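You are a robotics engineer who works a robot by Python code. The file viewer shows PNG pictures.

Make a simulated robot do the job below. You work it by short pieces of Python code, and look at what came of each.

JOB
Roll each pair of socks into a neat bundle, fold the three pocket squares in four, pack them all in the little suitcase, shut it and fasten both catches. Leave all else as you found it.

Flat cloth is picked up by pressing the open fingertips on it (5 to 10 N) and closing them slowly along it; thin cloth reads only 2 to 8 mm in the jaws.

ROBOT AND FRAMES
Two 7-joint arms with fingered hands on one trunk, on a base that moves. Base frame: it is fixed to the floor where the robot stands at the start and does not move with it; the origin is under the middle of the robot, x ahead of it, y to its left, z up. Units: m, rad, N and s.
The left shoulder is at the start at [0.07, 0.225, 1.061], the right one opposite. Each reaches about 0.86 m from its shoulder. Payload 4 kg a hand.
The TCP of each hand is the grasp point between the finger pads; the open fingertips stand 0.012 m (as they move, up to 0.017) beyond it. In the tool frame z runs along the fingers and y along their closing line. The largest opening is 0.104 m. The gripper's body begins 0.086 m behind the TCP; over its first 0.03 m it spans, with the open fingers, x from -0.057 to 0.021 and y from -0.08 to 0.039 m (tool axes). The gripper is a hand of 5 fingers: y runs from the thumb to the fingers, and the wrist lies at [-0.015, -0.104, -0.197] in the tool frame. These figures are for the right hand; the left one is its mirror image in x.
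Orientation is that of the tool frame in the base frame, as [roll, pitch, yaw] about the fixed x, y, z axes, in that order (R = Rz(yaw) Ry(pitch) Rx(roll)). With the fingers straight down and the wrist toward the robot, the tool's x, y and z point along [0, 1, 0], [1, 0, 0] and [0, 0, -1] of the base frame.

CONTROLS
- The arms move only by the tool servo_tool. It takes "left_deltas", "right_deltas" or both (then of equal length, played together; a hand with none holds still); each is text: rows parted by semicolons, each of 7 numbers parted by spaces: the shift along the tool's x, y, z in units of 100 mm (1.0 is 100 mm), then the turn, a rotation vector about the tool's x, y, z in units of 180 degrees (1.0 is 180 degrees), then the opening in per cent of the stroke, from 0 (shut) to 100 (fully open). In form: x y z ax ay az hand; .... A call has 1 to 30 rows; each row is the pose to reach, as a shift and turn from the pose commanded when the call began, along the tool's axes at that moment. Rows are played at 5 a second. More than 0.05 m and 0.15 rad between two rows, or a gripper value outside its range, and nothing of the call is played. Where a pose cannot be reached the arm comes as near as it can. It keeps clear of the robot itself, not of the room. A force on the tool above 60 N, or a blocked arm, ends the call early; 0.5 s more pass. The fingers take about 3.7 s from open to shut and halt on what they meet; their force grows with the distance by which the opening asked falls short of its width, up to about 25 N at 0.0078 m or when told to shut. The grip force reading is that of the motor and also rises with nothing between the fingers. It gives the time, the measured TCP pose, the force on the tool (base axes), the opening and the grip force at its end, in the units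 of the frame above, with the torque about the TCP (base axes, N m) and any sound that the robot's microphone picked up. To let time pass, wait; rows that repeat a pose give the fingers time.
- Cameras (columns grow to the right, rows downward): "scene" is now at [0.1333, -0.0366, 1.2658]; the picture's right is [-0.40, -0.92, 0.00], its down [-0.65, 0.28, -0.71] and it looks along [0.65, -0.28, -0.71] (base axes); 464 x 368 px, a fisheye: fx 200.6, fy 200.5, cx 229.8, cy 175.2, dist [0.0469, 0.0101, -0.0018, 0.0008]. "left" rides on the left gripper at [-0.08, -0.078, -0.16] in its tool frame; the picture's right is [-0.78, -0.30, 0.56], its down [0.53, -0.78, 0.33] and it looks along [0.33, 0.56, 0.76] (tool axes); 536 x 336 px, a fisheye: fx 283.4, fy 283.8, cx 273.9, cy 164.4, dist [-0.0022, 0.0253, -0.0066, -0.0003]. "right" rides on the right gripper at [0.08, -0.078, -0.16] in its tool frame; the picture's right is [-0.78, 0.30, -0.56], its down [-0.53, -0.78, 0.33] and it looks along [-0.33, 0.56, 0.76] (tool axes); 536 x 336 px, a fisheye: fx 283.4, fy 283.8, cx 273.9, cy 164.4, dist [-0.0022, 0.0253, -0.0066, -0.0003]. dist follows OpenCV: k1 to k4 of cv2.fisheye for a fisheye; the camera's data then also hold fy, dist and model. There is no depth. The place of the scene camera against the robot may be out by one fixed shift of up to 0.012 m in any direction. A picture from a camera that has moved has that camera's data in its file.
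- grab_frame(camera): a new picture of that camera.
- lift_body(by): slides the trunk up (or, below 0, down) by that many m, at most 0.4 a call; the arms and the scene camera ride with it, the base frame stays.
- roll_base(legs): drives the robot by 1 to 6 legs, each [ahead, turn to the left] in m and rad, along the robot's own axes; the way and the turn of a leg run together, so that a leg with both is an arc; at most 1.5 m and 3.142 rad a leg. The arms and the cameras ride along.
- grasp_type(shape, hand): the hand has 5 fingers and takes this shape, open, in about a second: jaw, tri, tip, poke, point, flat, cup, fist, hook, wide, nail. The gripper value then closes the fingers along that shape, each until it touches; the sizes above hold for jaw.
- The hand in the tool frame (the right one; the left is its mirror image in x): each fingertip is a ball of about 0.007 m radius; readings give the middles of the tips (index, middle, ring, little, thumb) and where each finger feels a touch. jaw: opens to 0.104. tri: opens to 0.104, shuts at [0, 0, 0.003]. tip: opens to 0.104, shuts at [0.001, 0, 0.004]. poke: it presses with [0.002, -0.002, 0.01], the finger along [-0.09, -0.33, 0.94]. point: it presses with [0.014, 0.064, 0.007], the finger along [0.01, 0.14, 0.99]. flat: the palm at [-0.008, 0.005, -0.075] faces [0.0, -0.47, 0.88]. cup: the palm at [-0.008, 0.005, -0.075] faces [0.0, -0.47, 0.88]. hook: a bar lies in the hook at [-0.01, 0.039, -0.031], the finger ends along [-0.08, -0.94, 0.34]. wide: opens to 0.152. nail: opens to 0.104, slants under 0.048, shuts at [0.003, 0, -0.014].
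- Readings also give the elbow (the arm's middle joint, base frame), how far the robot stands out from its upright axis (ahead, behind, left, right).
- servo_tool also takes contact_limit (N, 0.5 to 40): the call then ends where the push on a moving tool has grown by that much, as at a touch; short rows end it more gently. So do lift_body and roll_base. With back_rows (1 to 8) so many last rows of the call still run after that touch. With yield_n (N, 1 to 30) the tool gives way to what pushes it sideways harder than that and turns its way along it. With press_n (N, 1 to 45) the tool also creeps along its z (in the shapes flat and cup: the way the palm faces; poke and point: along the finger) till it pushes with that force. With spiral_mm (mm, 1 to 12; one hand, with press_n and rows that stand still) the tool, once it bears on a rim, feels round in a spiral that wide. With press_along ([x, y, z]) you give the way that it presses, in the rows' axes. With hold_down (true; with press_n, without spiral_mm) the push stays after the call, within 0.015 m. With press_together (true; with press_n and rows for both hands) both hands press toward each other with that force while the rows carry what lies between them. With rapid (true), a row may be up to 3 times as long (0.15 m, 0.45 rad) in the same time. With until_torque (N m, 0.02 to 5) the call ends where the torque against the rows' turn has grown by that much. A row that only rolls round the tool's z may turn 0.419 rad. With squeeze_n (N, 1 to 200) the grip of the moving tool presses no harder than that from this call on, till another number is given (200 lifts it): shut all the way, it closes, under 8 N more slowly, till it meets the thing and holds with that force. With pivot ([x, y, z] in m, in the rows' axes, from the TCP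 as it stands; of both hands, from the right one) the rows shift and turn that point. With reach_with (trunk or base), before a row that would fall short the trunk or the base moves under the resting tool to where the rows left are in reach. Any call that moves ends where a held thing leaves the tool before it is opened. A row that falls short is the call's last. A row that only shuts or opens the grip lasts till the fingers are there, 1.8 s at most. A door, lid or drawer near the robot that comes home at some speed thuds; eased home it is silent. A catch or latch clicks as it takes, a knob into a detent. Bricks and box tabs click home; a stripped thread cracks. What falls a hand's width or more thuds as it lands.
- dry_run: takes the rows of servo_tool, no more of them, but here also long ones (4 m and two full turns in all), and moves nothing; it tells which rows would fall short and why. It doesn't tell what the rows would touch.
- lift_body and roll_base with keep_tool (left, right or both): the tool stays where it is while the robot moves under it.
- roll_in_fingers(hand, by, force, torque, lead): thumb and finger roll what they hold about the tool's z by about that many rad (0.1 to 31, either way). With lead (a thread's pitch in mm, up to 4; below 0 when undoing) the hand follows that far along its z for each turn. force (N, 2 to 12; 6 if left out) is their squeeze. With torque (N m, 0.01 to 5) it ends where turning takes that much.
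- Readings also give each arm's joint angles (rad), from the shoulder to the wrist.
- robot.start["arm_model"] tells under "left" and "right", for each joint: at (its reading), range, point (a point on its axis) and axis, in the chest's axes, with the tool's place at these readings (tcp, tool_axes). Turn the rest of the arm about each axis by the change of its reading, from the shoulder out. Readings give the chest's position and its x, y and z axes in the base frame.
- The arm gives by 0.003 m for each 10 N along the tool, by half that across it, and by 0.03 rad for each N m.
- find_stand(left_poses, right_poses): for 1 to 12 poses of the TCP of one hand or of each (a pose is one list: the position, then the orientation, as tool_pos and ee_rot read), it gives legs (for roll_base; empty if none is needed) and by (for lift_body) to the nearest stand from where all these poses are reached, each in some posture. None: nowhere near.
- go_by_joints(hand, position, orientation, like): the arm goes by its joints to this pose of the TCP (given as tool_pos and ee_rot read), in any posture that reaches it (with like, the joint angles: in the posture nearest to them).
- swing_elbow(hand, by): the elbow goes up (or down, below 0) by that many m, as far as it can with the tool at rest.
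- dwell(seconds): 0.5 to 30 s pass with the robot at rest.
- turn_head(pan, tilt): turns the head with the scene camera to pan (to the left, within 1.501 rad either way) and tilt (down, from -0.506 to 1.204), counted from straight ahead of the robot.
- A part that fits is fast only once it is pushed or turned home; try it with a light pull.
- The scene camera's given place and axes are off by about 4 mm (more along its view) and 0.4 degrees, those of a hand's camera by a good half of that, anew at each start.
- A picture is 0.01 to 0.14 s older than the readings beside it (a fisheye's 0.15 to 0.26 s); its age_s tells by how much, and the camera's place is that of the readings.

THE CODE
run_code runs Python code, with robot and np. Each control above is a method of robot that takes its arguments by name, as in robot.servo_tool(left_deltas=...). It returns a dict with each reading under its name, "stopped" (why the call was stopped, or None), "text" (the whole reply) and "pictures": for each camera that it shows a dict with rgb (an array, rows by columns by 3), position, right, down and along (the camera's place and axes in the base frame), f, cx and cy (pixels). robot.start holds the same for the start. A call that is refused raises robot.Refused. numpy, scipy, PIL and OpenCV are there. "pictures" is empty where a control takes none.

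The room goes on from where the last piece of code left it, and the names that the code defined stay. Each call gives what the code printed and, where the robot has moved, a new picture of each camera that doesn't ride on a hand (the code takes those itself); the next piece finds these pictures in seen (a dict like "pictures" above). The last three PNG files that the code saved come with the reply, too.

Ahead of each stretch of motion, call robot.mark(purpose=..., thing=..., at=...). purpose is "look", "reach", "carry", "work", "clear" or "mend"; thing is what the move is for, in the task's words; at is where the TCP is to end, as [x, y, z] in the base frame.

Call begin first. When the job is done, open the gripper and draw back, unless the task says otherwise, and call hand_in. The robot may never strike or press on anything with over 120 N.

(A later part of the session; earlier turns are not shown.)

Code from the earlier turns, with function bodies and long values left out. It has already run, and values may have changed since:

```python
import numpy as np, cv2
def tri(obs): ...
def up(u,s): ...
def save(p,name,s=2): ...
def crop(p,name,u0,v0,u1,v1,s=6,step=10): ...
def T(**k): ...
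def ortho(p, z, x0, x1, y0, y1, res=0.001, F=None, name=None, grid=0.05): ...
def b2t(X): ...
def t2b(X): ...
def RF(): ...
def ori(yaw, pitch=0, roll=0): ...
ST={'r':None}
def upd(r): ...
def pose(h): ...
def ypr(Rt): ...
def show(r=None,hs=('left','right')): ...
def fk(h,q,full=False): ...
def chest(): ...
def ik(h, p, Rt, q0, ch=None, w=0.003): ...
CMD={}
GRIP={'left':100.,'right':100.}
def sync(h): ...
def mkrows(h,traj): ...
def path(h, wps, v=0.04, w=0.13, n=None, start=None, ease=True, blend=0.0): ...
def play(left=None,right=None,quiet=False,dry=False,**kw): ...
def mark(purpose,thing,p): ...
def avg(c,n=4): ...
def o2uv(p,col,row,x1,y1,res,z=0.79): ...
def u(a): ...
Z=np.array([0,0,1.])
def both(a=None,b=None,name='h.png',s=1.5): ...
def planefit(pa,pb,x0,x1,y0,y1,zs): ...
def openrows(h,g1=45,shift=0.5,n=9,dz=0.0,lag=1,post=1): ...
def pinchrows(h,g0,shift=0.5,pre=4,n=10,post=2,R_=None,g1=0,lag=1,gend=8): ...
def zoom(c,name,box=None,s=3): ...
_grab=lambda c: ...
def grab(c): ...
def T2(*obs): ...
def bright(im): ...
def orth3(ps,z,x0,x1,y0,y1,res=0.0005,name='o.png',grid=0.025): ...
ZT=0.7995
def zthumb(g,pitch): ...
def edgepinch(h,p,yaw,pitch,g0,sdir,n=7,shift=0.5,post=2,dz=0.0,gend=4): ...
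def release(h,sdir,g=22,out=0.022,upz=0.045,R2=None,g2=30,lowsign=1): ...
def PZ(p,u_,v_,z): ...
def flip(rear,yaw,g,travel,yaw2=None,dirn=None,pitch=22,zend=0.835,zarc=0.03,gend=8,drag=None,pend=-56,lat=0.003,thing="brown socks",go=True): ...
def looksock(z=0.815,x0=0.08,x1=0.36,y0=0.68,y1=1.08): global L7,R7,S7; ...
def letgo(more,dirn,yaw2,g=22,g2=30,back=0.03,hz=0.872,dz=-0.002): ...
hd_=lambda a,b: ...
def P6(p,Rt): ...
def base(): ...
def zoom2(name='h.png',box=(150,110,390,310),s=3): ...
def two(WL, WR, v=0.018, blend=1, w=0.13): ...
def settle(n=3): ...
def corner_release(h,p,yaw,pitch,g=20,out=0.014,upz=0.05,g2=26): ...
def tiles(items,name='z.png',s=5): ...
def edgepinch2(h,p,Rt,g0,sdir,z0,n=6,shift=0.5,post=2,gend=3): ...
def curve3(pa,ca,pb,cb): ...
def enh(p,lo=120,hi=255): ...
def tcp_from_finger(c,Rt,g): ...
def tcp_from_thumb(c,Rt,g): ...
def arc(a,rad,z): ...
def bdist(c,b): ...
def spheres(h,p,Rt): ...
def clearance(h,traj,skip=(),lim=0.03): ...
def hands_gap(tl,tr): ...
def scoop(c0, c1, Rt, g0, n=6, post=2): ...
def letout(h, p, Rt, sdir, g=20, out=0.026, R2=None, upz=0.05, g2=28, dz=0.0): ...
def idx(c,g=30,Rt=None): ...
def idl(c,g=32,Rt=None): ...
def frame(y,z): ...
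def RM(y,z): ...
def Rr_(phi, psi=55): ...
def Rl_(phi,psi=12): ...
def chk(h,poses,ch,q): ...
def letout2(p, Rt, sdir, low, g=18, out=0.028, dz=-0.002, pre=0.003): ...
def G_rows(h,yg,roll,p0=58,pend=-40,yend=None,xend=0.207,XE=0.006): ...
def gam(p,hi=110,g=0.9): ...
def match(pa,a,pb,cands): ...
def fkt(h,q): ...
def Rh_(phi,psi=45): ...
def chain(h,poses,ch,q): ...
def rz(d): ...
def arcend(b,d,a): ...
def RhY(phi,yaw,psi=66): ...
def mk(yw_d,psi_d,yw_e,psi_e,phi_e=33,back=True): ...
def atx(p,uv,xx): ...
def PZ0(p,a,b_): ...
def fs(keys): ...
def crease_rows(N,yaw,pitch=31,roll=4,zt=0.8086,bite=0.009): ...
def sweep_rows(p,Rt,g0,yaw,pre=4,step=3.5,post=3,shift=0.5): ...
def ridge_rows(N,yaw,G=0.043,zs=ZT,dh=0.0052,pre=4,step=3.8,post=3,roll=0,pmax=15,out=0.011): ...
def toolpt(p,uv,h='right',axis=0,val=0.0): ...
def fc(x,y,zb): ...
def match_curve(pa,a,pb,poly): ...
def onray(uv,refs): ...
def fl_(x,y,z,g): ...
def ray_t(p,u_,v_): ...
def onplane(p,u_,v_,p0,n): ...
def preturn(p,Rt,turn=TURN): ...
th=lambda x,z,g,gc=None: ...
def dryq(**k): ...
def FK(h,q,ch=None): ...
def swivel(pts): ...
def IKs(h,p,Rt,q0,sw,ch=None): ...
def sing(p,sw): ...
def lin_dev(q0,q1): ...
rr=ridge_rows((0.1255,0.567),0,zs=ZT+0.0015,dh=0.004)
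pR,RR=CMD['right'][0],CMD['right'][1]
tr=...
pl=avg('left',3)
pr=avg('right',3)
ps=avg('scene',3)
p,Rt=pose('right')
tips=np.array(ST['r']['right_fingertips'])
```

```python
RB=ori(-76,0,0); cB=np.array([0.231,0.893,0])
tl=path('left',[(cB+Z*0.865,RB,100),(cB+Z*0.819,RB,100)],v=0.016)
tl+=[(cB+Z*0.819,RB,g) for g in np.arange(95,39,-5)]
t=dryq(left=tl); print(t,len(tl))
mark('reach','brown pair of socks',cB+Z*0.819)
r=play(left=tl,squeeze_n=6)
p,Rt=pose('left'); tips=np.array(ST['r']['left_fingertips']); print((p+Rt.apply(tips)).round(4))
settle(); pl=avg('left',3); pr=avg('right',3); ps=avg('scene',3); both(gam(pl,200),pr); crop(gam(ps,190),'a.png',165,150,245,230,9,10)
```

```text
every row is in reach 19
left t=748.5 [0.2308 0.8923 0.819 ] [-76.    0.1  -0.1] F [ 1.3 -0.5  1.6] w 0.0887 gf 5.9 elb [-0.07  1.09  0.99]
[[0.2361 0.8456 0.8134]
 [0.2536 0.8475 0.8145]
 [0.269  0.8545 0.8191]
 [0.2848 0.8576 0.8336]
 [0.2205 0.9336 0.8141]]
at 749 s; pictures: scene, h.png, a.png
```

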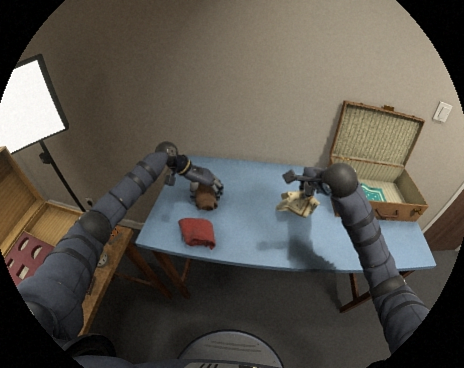

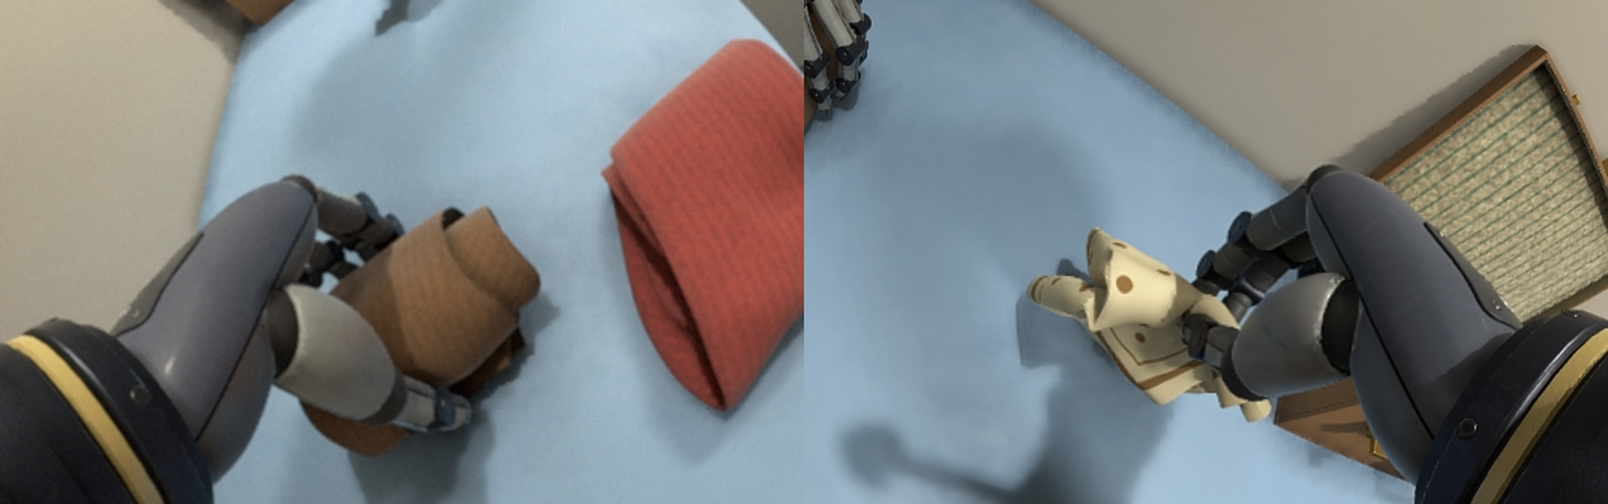

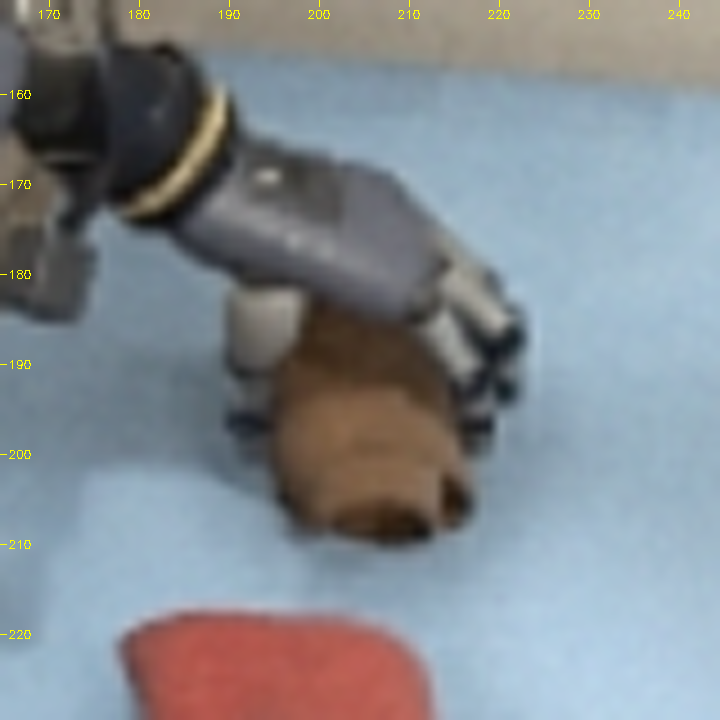

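```python
g=robot.grab_frame(camera='left'); print({k:v for k,v in g.items() if k.startswith('left') or k=='clock'})
print(r['text'][:1500])
```

```text
{}
clock: 748.5
left_tool_pos: [0.8266, 0.5864, 0.819]
left_ee_rot: [3.14, 0.002, -0.11]
left_contact_force: [1.0, -0.9, 1.6]
left_mean force: [1.0, -0.86, 1.47]
left_moment: [0.16, 0.2, 0.12]
left_grip_width: 0.0887
left_grip_force: 5.9
left_shape: jaw
left_fingertips: [[-0.0062, 0.0466, 0.0057], [0.0112, 0.0489, 0.0046], [0.0278, 0.0459, -0.0001], [0.0439, 0.0467, -0.0146], [0.0, -0.0426, 0.0048]]
left_joint angles: [0.991, 0.485, -0.833, 1.107, 1.459, -1.323, -1.002]
left_elbow: [0.61, 0.88, 0.992]
right_tool_pos: [0.6743, 0.2947, 0.9259]
right_ee_rot: [3.005, -0.002, 1.213]
right_contact_force: [0.1, -0.7, -0.9]
right_mean force: [0.02, -0.61, -1.01]
right_moment: [0.13, -0.02, 0.07]
right_grip_width: 0.007
right_grip_force: 13.6
right_shape: jaw
right_fingertips: [[0.0071, 0.0113, 0.0037], [-0.0113, 0.0106, 0.0046], [-0.0266, 0.0062, 0.0004], [-0.0426, 0.0073, -0.0126], [0.0022, -0.0053, 0.0011]]
right_joint angles: [0.681, 0.443, -0.524, 1.998, 0.311, -1.682, 0.654]
right_elbow: [0.327, 0.212, 0.92]
left joints allow a turn about the tool's z of: [0.698, -2.618]
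trunk travel left (down, up): [-0.639, 0.301]
robot x, y, heading: [0.1801, 0.6378, -0.325]
stands out: [0.69, 0.27, 0.44, 0.43]
chest position: [0.1824, 0.6388, 1.1441]
chest axes: [[0.9471, -0.3208, -0.0002], [0.3208, 0.9471, 0.0], [0.0002, -0.0001, 1.0]]
head pan, tilt: [0.12, 0.719]
stops so far: 2
at 749 s; pictures: none, as the robot has not moved
```

```python
tl=[(cB+Z*0.819,RB,g) for g in (45,45,45,45,45)]
r=play(left=tl,squeeze_n=9)
p,Rt=pose('left'); tips=np.array(ST['r']['left_fingertips']); print((p+Rt.apply(tips)).round(4))
settle(); pl=avg('left',3); pr=avg('right',3); ps=avg('scene',3); both(gam(pl,200),pr); crop(gam(ps,190),'a.png',165,150,245,230,9,10)
```

```text
left t=750.0 [0.2308 0.8923 0.8192] [-76.    0.1  -0.1] F [ 1.3 -0.6  1.9] w 0.0439 gf 4.6 elb [-0.07  1.09  0.99]
[[0.2309 0.8652 0.8166]
 [0.2496 0.865  0.8163]
 [0.2641 0.8705 0.8197]
 [0.2793 0.8731 0.8304]
 [0.2244 0.9132 0.8162]]
at 751 s; pictures: scene, h.png, a.png
```

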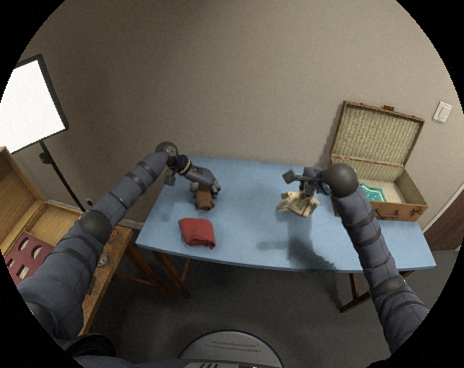

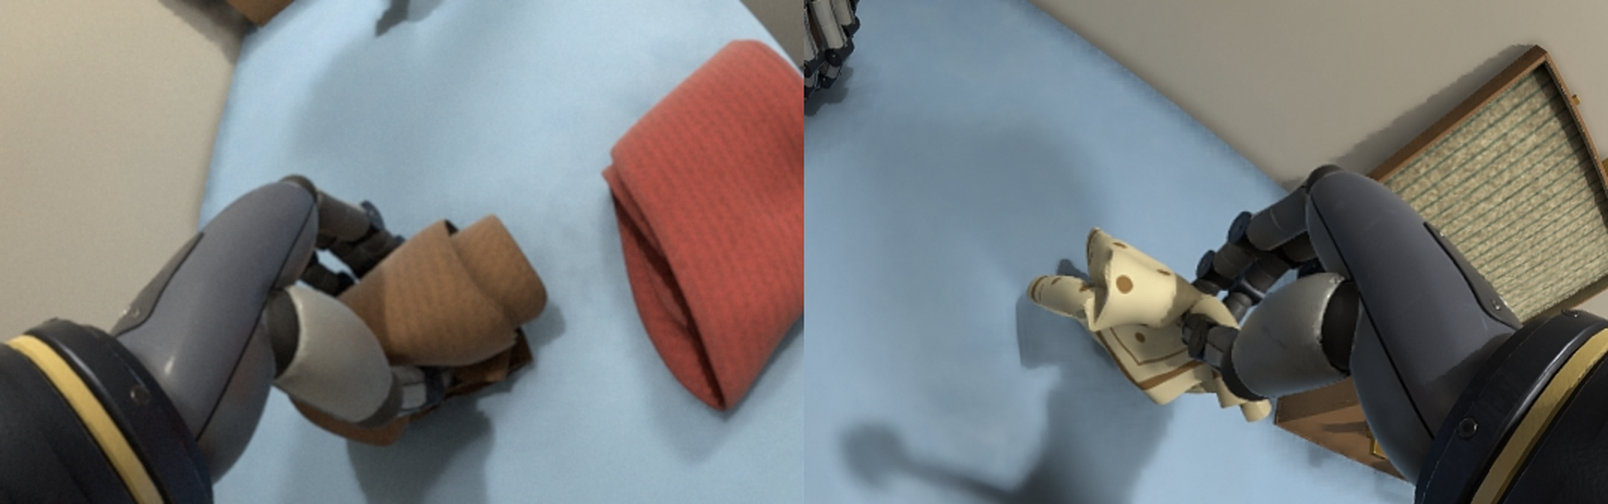

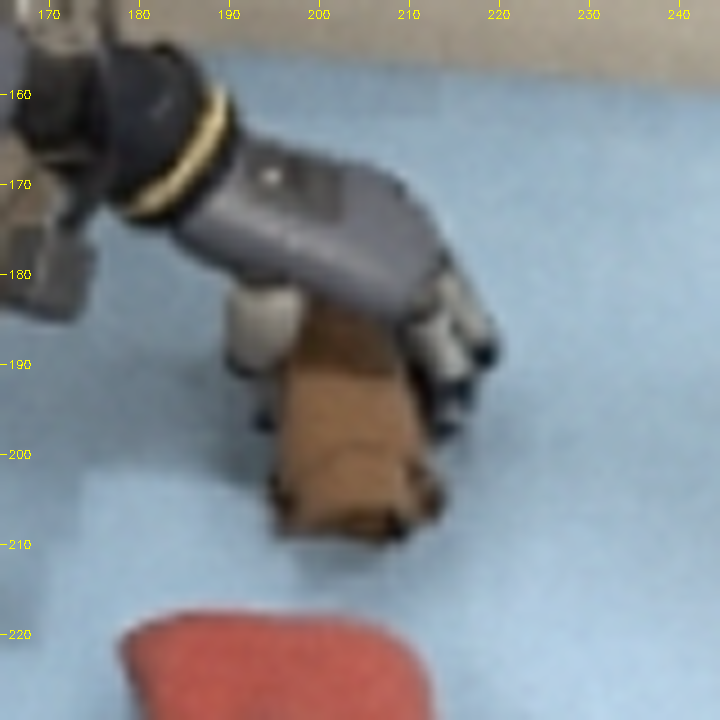

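```python
bx,by,bh=base()
def rob(p,Rt,st=(-0.30,0.40,0.0)):
    # pose wanted at stand st -> same pose against the robot at the present stand
    bx,by,bh=base(); q=rz(np.degrees(bh-st[2])); return np.array([bx,by,0])+q.apply(np.array(p)-[st[0],st[1],0]), q*Rt
pRt,RRt=rob((0.30,0.085,1.05),ori(0,14,0)); pLt,RLt=rob((0.22,0.45,1.03),ori(-85,0,-5))
tl=path('left',[(cB+Z*0.85,RB,45),(cB+[-0.015,-0.02,0.93],RB,45),(pLt,RLt,45)],v=0.02,blend=1.5)
tr=path('right',[(np.array([0.19,0.53,1.0]),ori(0,10,0),0),(pRt,RRt,0)],n=len(tl),blend=1.5)
t=dryq(left=tl,right=tr); print(t,len(tl),len(tr)); print(clearance('right',tr),clearance('left',tl)); hands_gap(tl,tr)
if 'every row' in t:
    mark('carry','brown pair of socks',(0.335,0.2,0.86))
    r=play(left=tl,right=tr)
    settle(); pl=avg('left',3); pr=avg('right',3); ps=avg('scene',3); both(gam(pl,200),pr); crop(gam(ps,190),'a.png',190,130,370,230,6,10)
```

```text
every row is in reach 15 15
right clear {}
left clear {}
{} {}
gap (np.float64(0.232), 'knI', 'cam', 14)
STOPPED: stopped in row 6 (left hand): the held thing left the tool; the commanded pose is now the measured one
left t=752.1 [0.2181 0.8757 0.9121] [-76.    0.1   0. ] F [ 1.2 -1.2  0.5] w 0.0424 gf 0.0 elb [-0.06  1.1   1.02]
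right t=752.1 [0.1929 0.5275 0.983 ] [-0.2  9.8  0.5] F [ 0.6 -0.3 -0.5] w 0.007 gf 14.4 elb [-0.1   0.34  0.95]
at 753 s; pictures: scene, h.png, a.png
```

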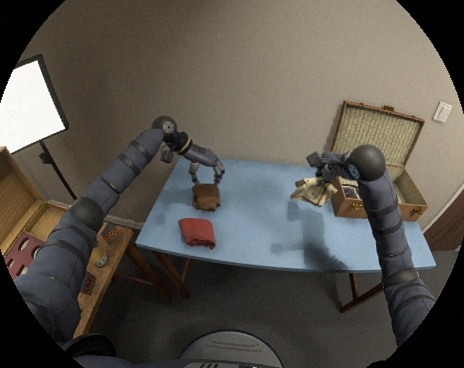

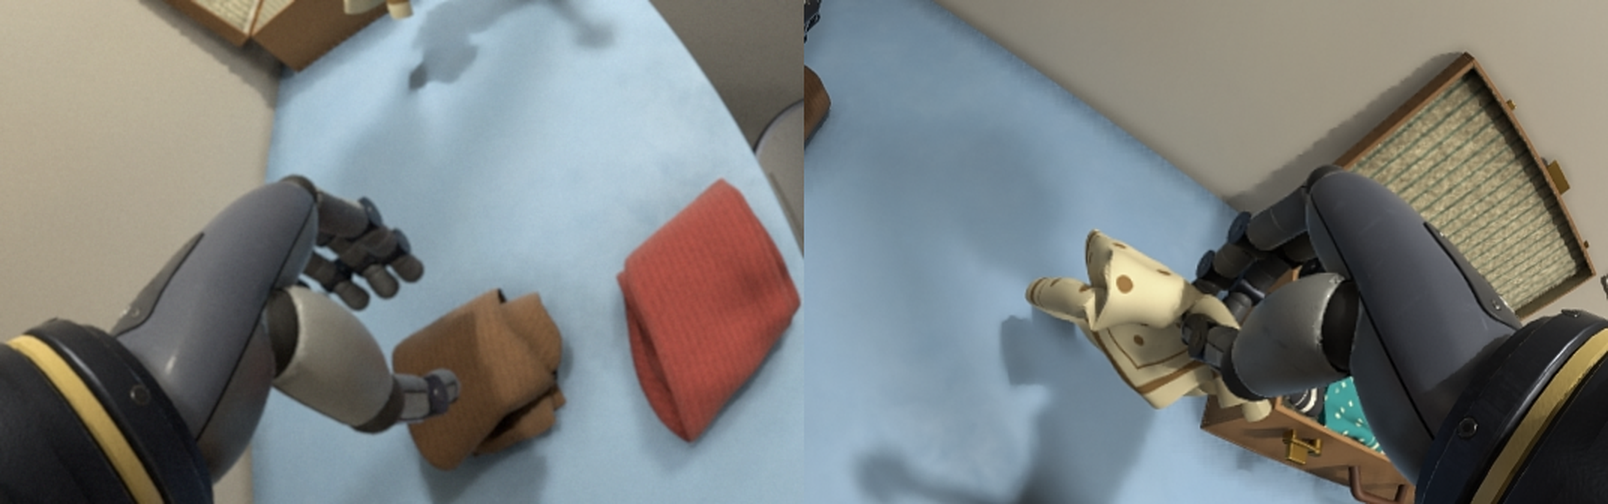

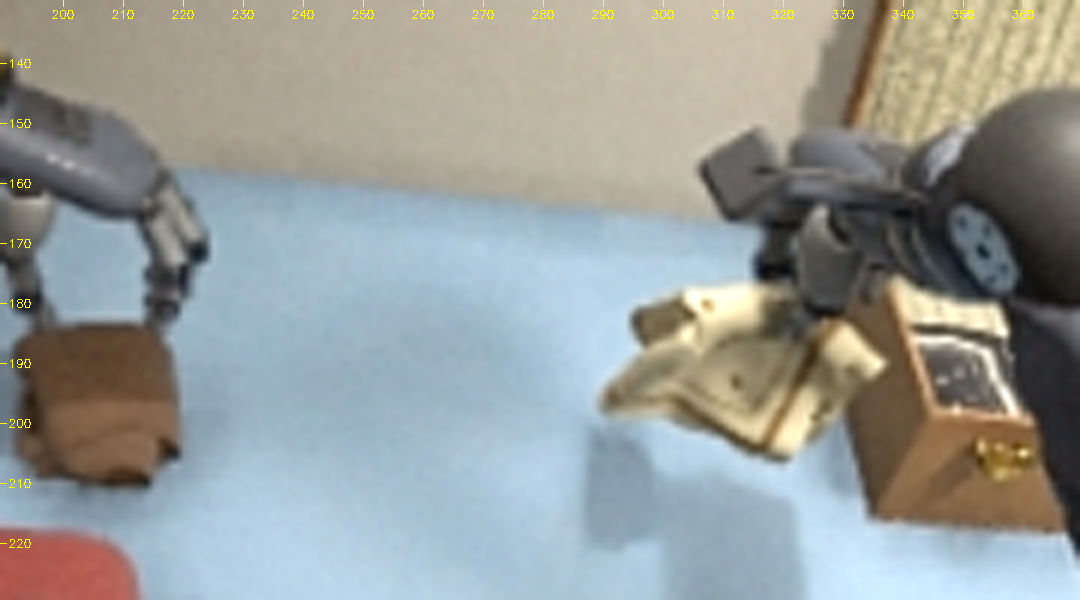

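```python
sync('left'); sync('right'); print(GRIP, r['text'][:400])
pl=avg('left',5); ps=avg('scene',5)
crop(gam(pl,170),'a.png',240,170,400,325,6,10); crop(gam(ps,170),'b.png',180,172,232,220,16,5)
orth3([pl,ps],ZT+0.025,0.14,0.32,0.80,0.98,res=0.0004,grid=0.02)
```

```text
{'left': 45.0, 'right': 0.0} clock: 752.1
left_tool_pos: [0.8089, 0.5753, 0.9121]
left_ee_rot: [3.14, 0.0, -0.11]
left_contact_force: [0.7, -1.5, 0.5]
left_moment: [0.11, -0.14, -0.07]
left_grip_width: 0.0424
left_grip_force: 0.0
left_shape: jaw
left_fingertips: [[-0.0061, 0.03, 0.0045], [0.0108, 0.0294, 0.0039], [0.027, 0.0292, -0.0005], [0.042, 0.0322, -0.0114], [-0.0003, -0.0316, 0.0029]]
left_joint angles: [1.105, 0.525,
at 754 s; pictures: a.png, b.png, o.png
```

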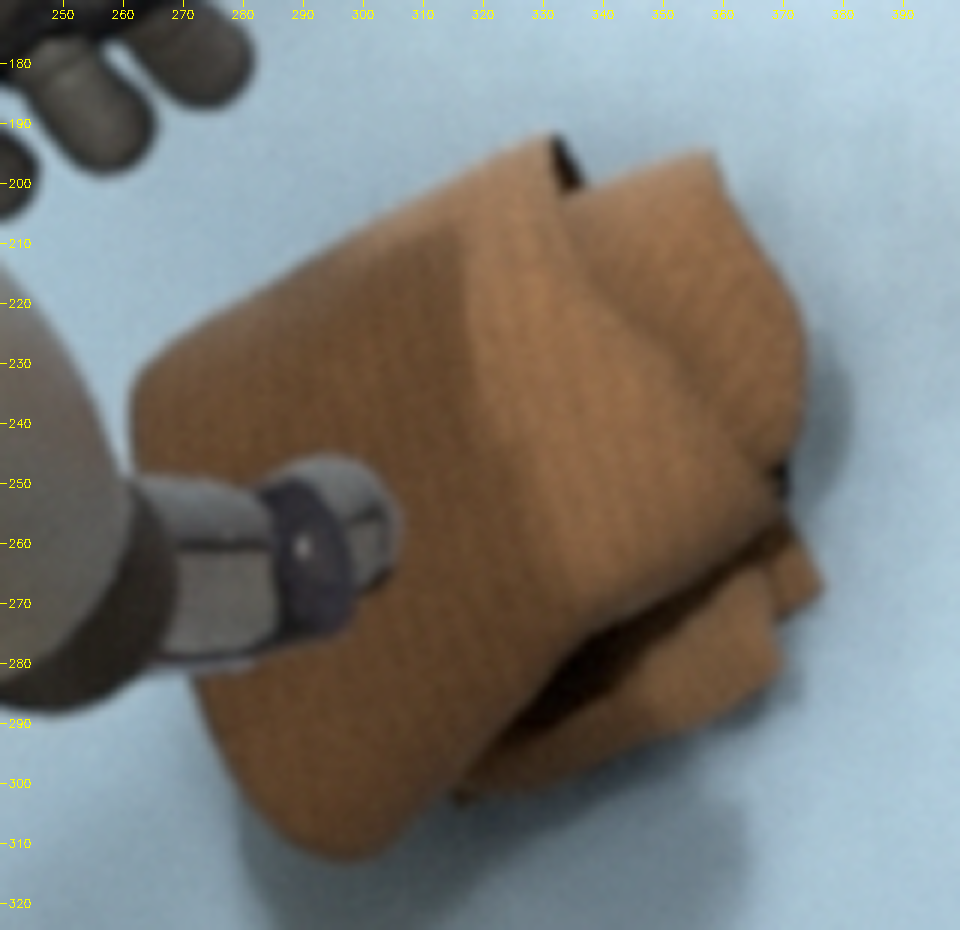

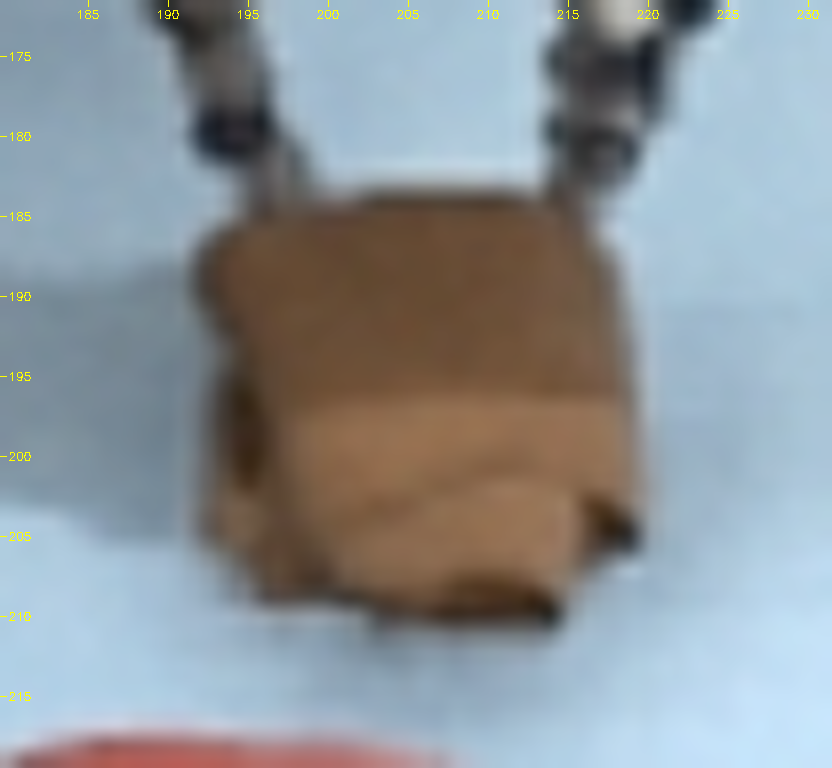

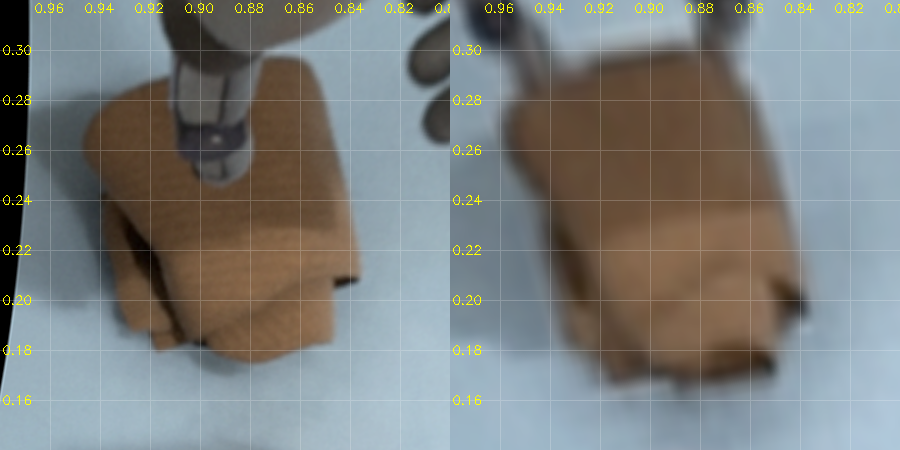

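```python
RB=ori(-77,0,0); cB=np.array([0.231,0.890,0])
tl=[(np.array([0.222,0.881,0.908]),RB,55),(np.array([0.226,0.886,0.902]),RB,62),(cB+Z*0.896,RB,70),(cB+Z*0.890,RB,78),(cB+Z*0.884,RB,86),(cB+Z*0.878,RB,94),(cB+Z*0.872,RB,100),(cB+Z*0.864,RB,100),(cB+Z*0.854,RB,100),(cB+Z*0.843,RB,100),(cB+Z*0.832,RB,100),(cB+Z*0.826,RB,100)]
gs=np.arange(94,-1,-5.5); tl+=[(cB+Z*(0.826+0.012*np.clip((75-g)/55,0,1)),RB,float(g)) for g in gs]
print(len(tl),dryq(left=tl))
mark('mend','brown pair of socks',cB+Z*0.838)
r=play(left=tl,squeeze_n=8)
r=play(left=[(tl[-1][0],RB,0)]*2)
p,Rt=pose('left'); tips=np.array(ST['r']['left_fingertips']); print((p+Rt.apply(tips)).round(4))
settle(); pl=avg('left',3); ps=avg('scene',3); crop(gam(pl,170),'a.png',180,120,400,325,4,10); crop(gam(ps,170),'b.png',175,160,235,220,14,5)
```

```text
30 every row is in reach
left t=761.3 [0.231  0.89   0.8377] [-76.9   0.1  -0.1] F [ 2.  -1.2  0.4] w 0.0194 gf 7.9 elb [-0.07  1.09  1.  ]
left t=761.8 [0.231  0.89   0.8376] [-76.9   0.1  -0.1] F [ 2.  -1.2  0.4] w 0.0194 gf 8.2 elb [-0.07  1.09  1.  ]
[[0.2294 0.873  0.8338]
 [0.2455 0.8758 0.8351]
 [0.2604 0.8836 0.8377]
 [0.2745 0.8872 0.8493]
 [0.227  0.9019 0.835 ]]
at 762 s; pictures: scene, a.png, b.png
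```

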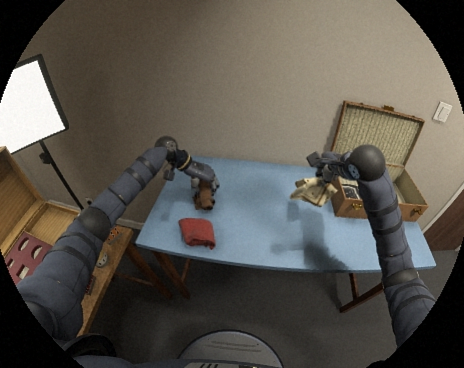

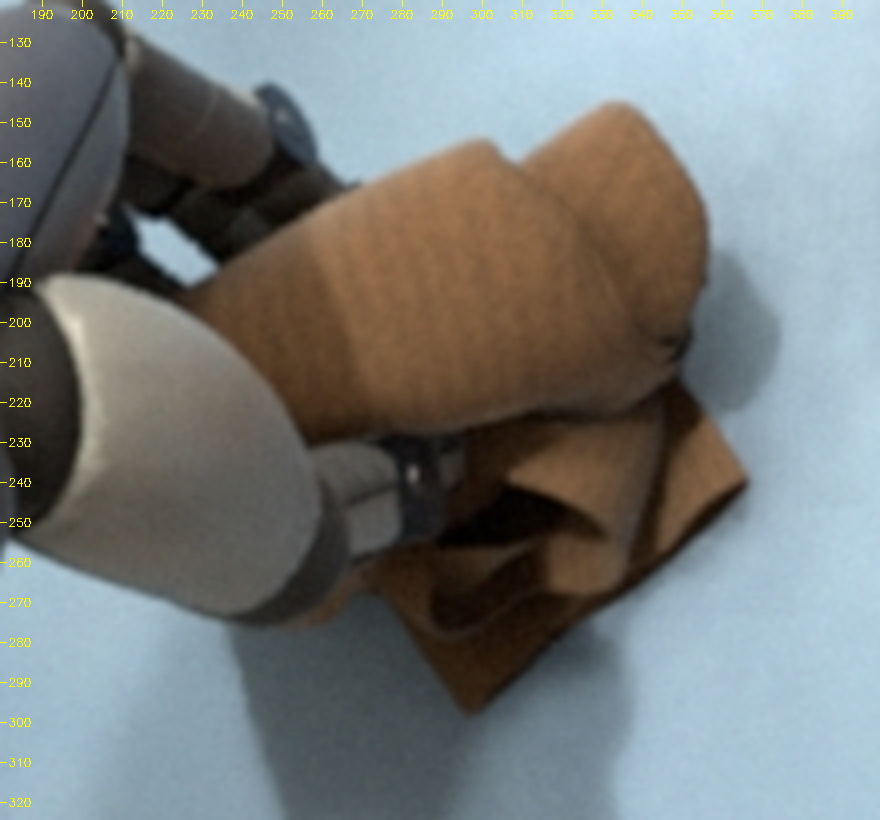

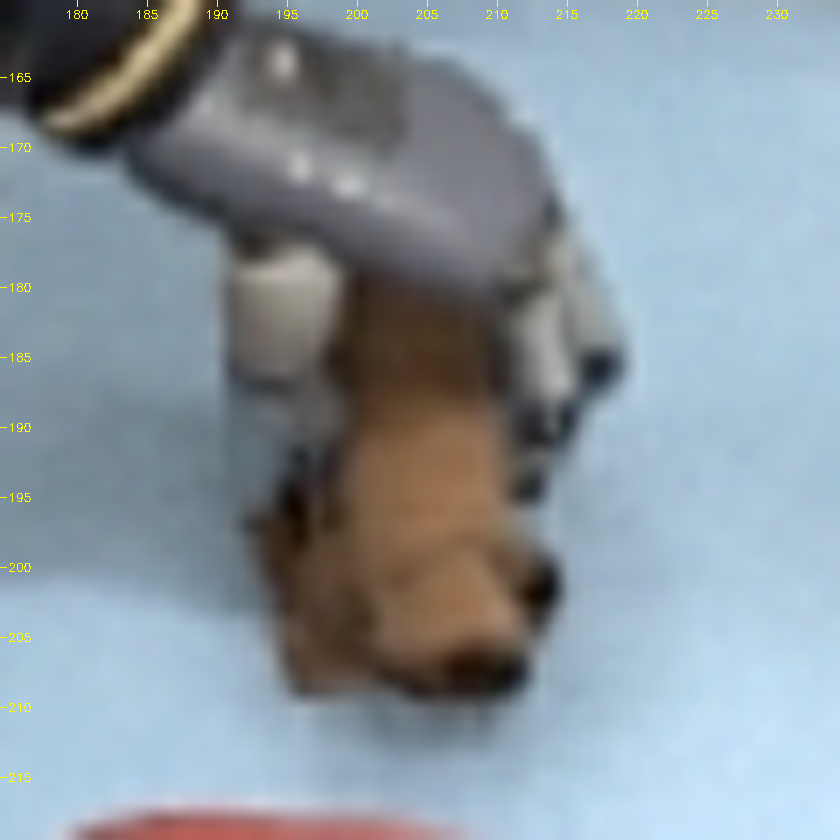

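```python
pRt,RRt=rob((0.30,0.085,1.05),ori(0,14,0)); pLt,RLt=rob((0.22,0.45,1.04),ori(-85,0,-5))
tl=path('left',[(cB+[0,0.002,0.865],RB,0),(cB+[-0.010,-0.005,0.94],RB,0),(pLt,RLt,0)],v=0.018,blend=1.5)
tr=path('right',[(pRt,RRt,0)],n=len(tl))
t=dryq(left=tl,right=tr); print(t,len(tl),len(tr)); print(clearance('right',tr),clearance('left',tl))
if 'every row' in t:
    mark('carry','brown pair of socks',(0.335,0.2,0.86))
    r=play(left=tl,right=tr)
    settle(); pl=avg('left',3); pr=avg('right',3); ps=avg('scene',3); both(gam(pl,200),pr); crop(gam(ps,190),'a.png',190,120,390,230,5,10)
```

```text
every row is in reach 17 17
right clear {}
left clear {}
{} {}
left t=766.3 [0.1253 0.7813 1.0401] [-83.1  -0.1  -5.3] F [ 2.2 -0.8 -0.1] w 0.0194 gf 7.9 elb [-0.04  1.08  1.07]
right t=766.3 [0.2162 0.4188 1.0495] [ 1.5 14.1 -0.3] F [ 0.5  0.9 -0.8] w 0.007 gf 14.1 elb [-0.11  0.29  0.98]
at 768 s; pictures: scene, h.png, a.png
```

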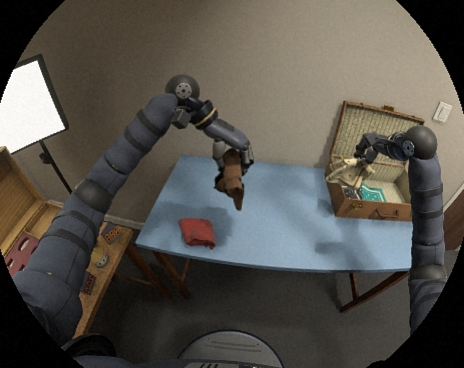

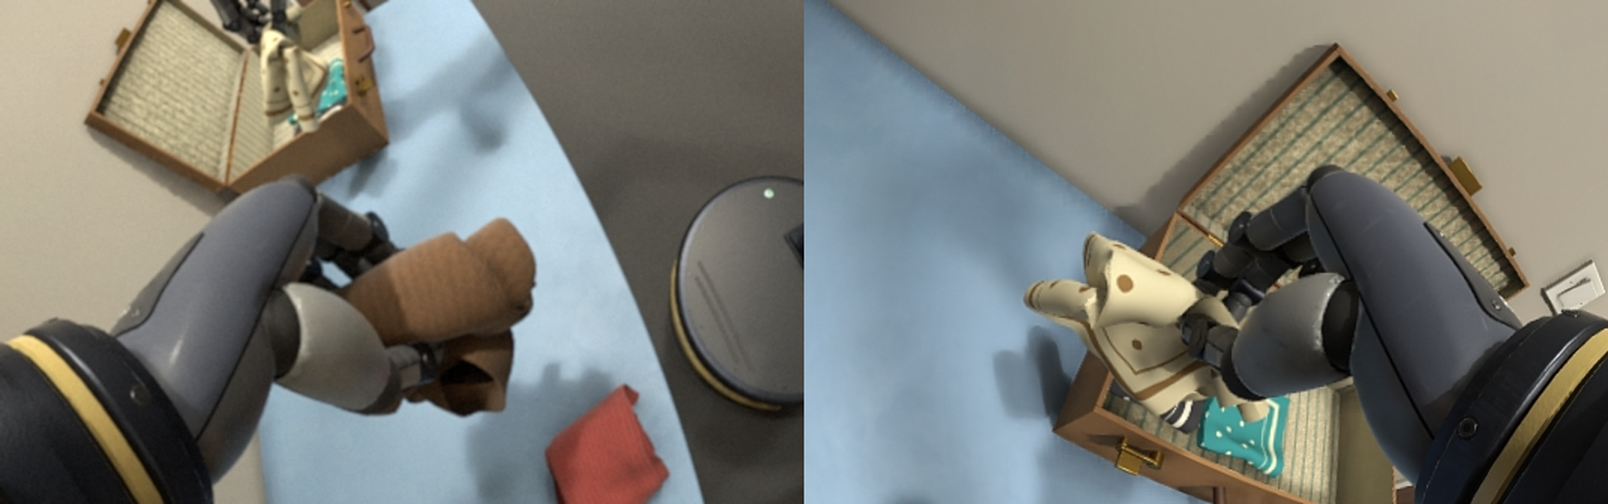

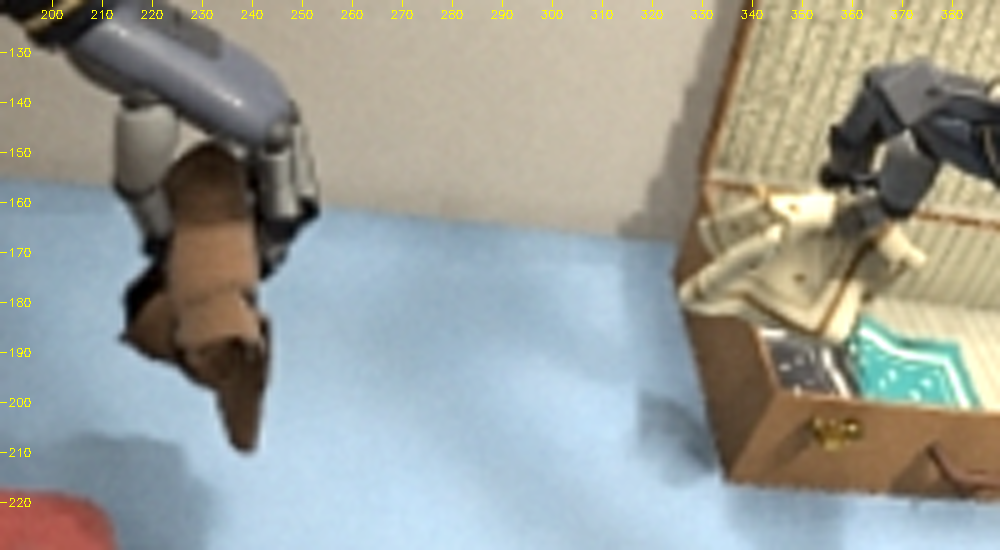

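```python
bx,by,bh=base(); dx,dy=-0.30-bx,0.40-by; a=np.arctan2(dy,dx); D=np.hypot(dx,dy); print(a,D)
mark('carry','cream pocket square',(0.30,0.085,1.05))
r=upd(robot.roll_base(legs=[[0.0,float(a-bh)],[float(D),0.0],[0.0,float(-a)]])); sync('left'); sync('right'); show(); print(base(),r['stopped'])
settle(); pl=avg('left',3); pr=avg('right',3); ps=avg('scene',3); both(gam(pl,200),pr); save(ps,'s.png')
```

```text
-1.283819372024727 0.32926566781248234
left t=785.6 [0.2195 0.439  1.0396] [-84.7  -0.1  -5.1] F [ 0.3  0.3 -0.1] w 0.0165 gf 8.4 elb [0.07 0.74 1.06]
right t=785.6 [0.3003 0.0742 1.0498] [-0.  13.9 -0. ] F [0.8 0.4 0.9] w 0.0034 gf 13.4 elb [-0.03 -0.04  0.98]
   right_touch [None, None, None, None, [-0.0035, -0.0303, 0.0107]]
[-0.2985  0.3904  0.002 ] None
at 787 s; pictures: scene, h.png, s.png
```

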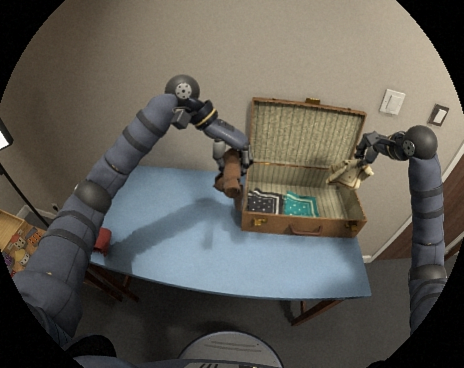

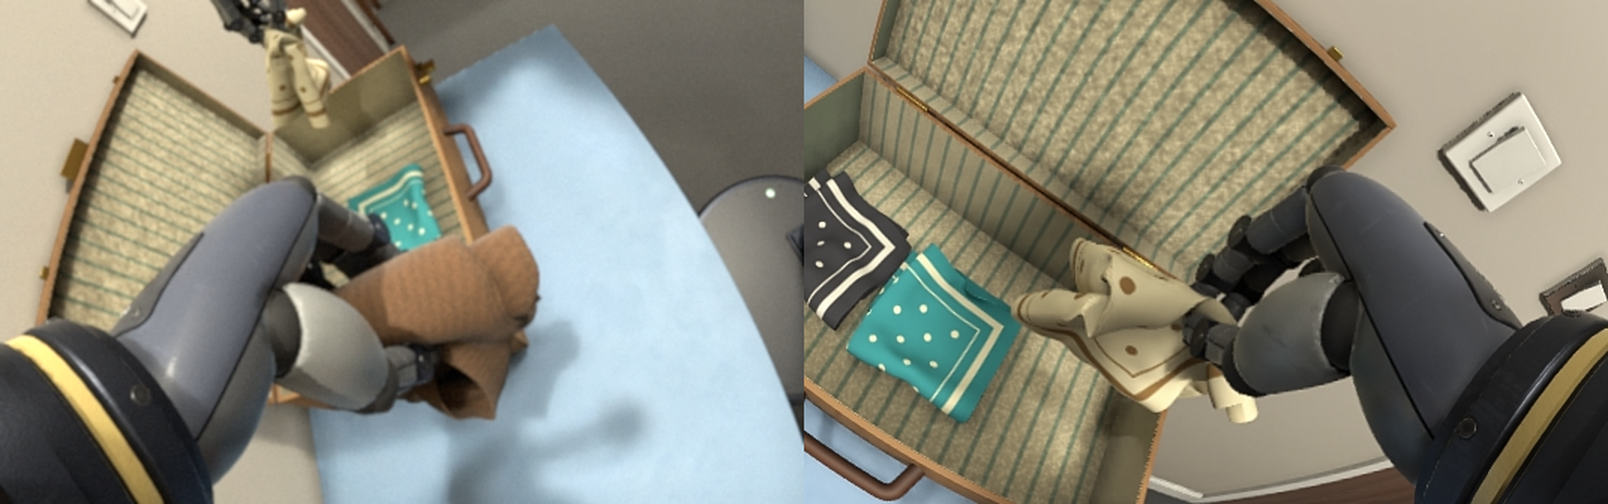

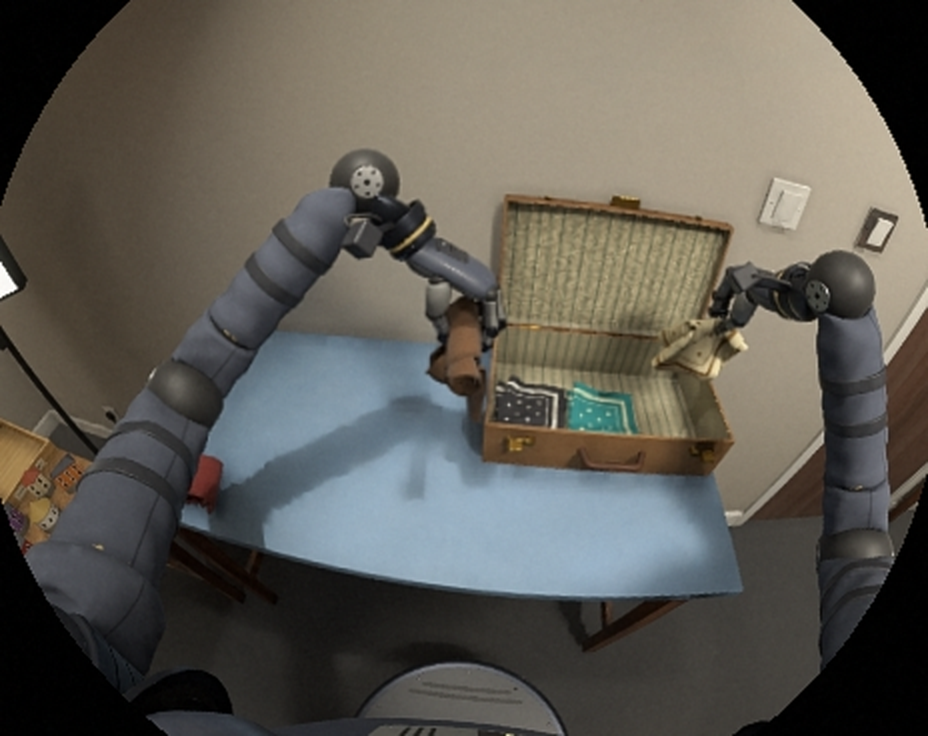

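```python
orth3([pr,pl,ps],0.897,0.17,0.50,-0.04,0.44,res=0.0009,grid=0.025)
crop(gam(ps,190),'a.png',200,135,260,225,10,10); crop(gam(pl,220),'b.png',160,0,240,100,9,10)
```

```text
at 787 s; pictures: o.png, a.png, b.png
```

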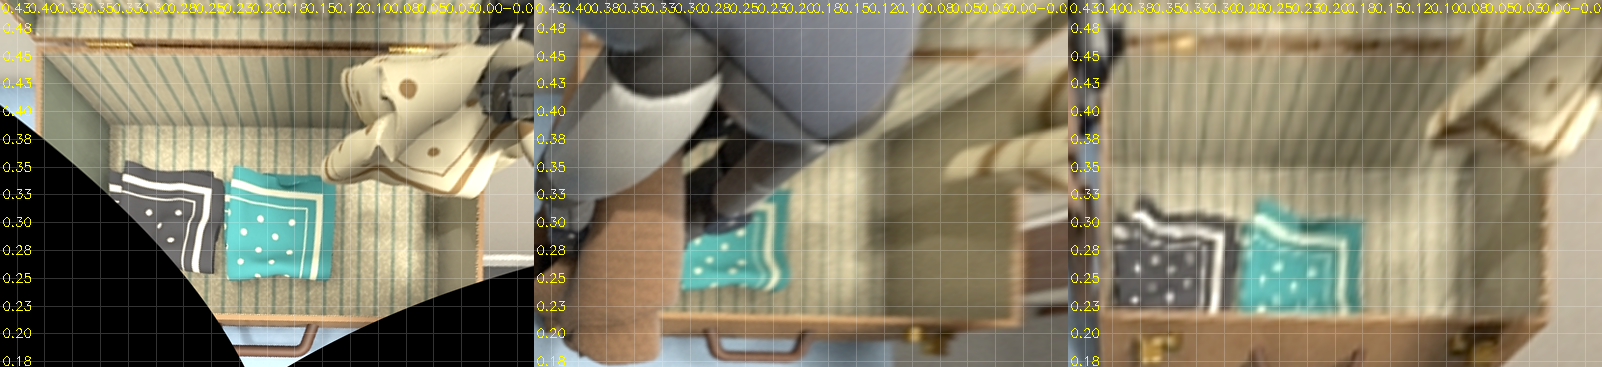

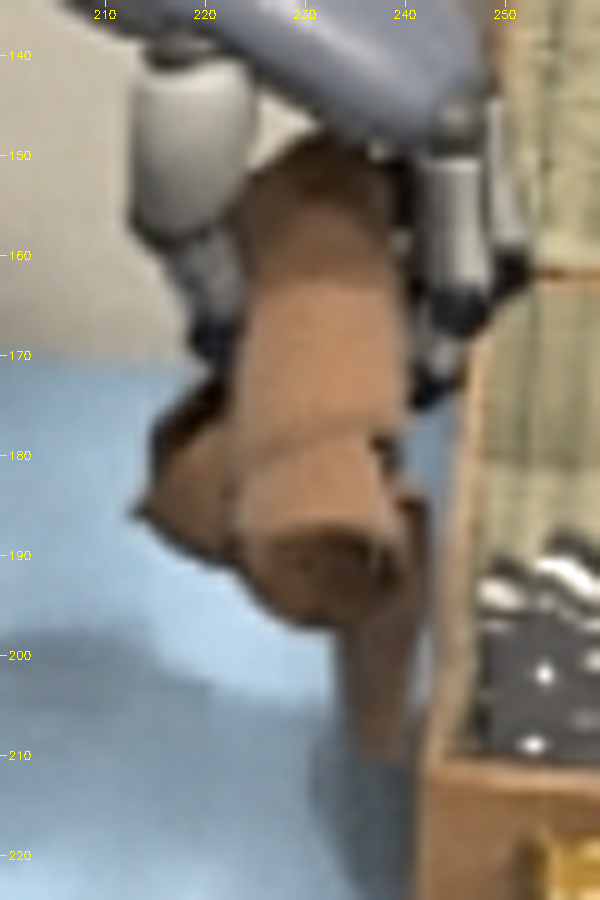

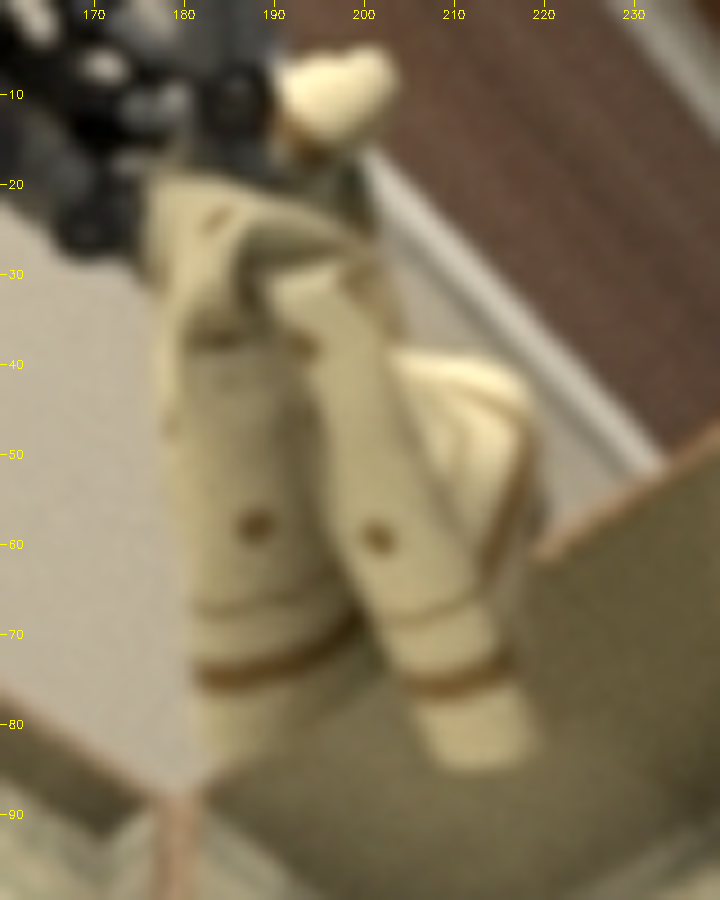

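```python
crop(gam(pr,220),'a.png',130,140,330,295,5,10)
p,Rt=pose('right')
for X in (T2((pr,140,200),(pl,213,85)),T2((pr,184,162),(pl,185,88)),T2((pr,238,274),(pl,220,56)),T2((pr,238,274),(ps,355,188.5))): print((X-p).round(3))
YC=0.075
TR=[(0.375,1.00,17),(0.412,0.95,21),(0.412,0.932,22),(0.395,0.920,21),(0.372,0.908,18),(0.346,0.893,14),(0.320,0.871,10),(0.301,0.848,6),(0.293,0.833,4)]
W=[(np.array([x,YC,z]),ori(0,pt,-2),0) for x,z,pt in TR]
tr=path('right',W,v=0.017,blend=0.8); print(len(tr),dryq(right=tr))
q=np.array(ST['r']['right_joint angles']); sw=swivel(FK('right',q)[2]); print(q,sw)
for w_ in W[::2]:
    q,c=IKs('right',w_[0],w_[1],q,sw); pts=FK('right',q)[2]; print(q.round(2),pts[3].round(3),pts[5].round(3))
```

```text
[0.3142 0.1528 0.9575] [0.0008 0.0008]
[0.3626 0.1351 0.975 ] [0.0028 0.0028]
[0.3163 0.0189 0.9158] [0.0001 0.0001]
[0.3052 0.0371 0.9428] [0.0048 0.0048]
[ 0.014  0.079 -0.092]
[ 0.062  0.061 -0.075]
[ 0.016 -0.055 -0.134]
[ 0.005 -0.037 -0.107]
21 every row is in reach
[ 0.822  0.695 -0.209  1.918  0.658 -1.648  0.379] 141.14558854366123
[ 0.83  0.64 -0.34  1.68  0.53 -1.37  0.33] [-0.017 -0.025  0.976] [0.217 0.067 1.158]
[ 0.73  0.6  -0.39  1.55  0.43 -1.06  0.35] [-0.031 -0.015  0.951] [0.241 0.067 1.076]
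[ 0.62  0.63 -0.34  1.68  0.44 -1.15  0.36] [-0.056 -0.024  0.935] [0.212 0.067 1.064]
[ 0.5   0.66 -0.29  1.78  0.48 -1.28  0.37] [-0.084 -0.031  0.922] [0.183 0.067 1.047]
[ 0.44  0.66 -0.29  1.79  0.5  -1.32  0.36] [-0.098 -0.032  0.913] [0.175 0.067 1.023]
at 790 s; pictures: scene, a.png
```

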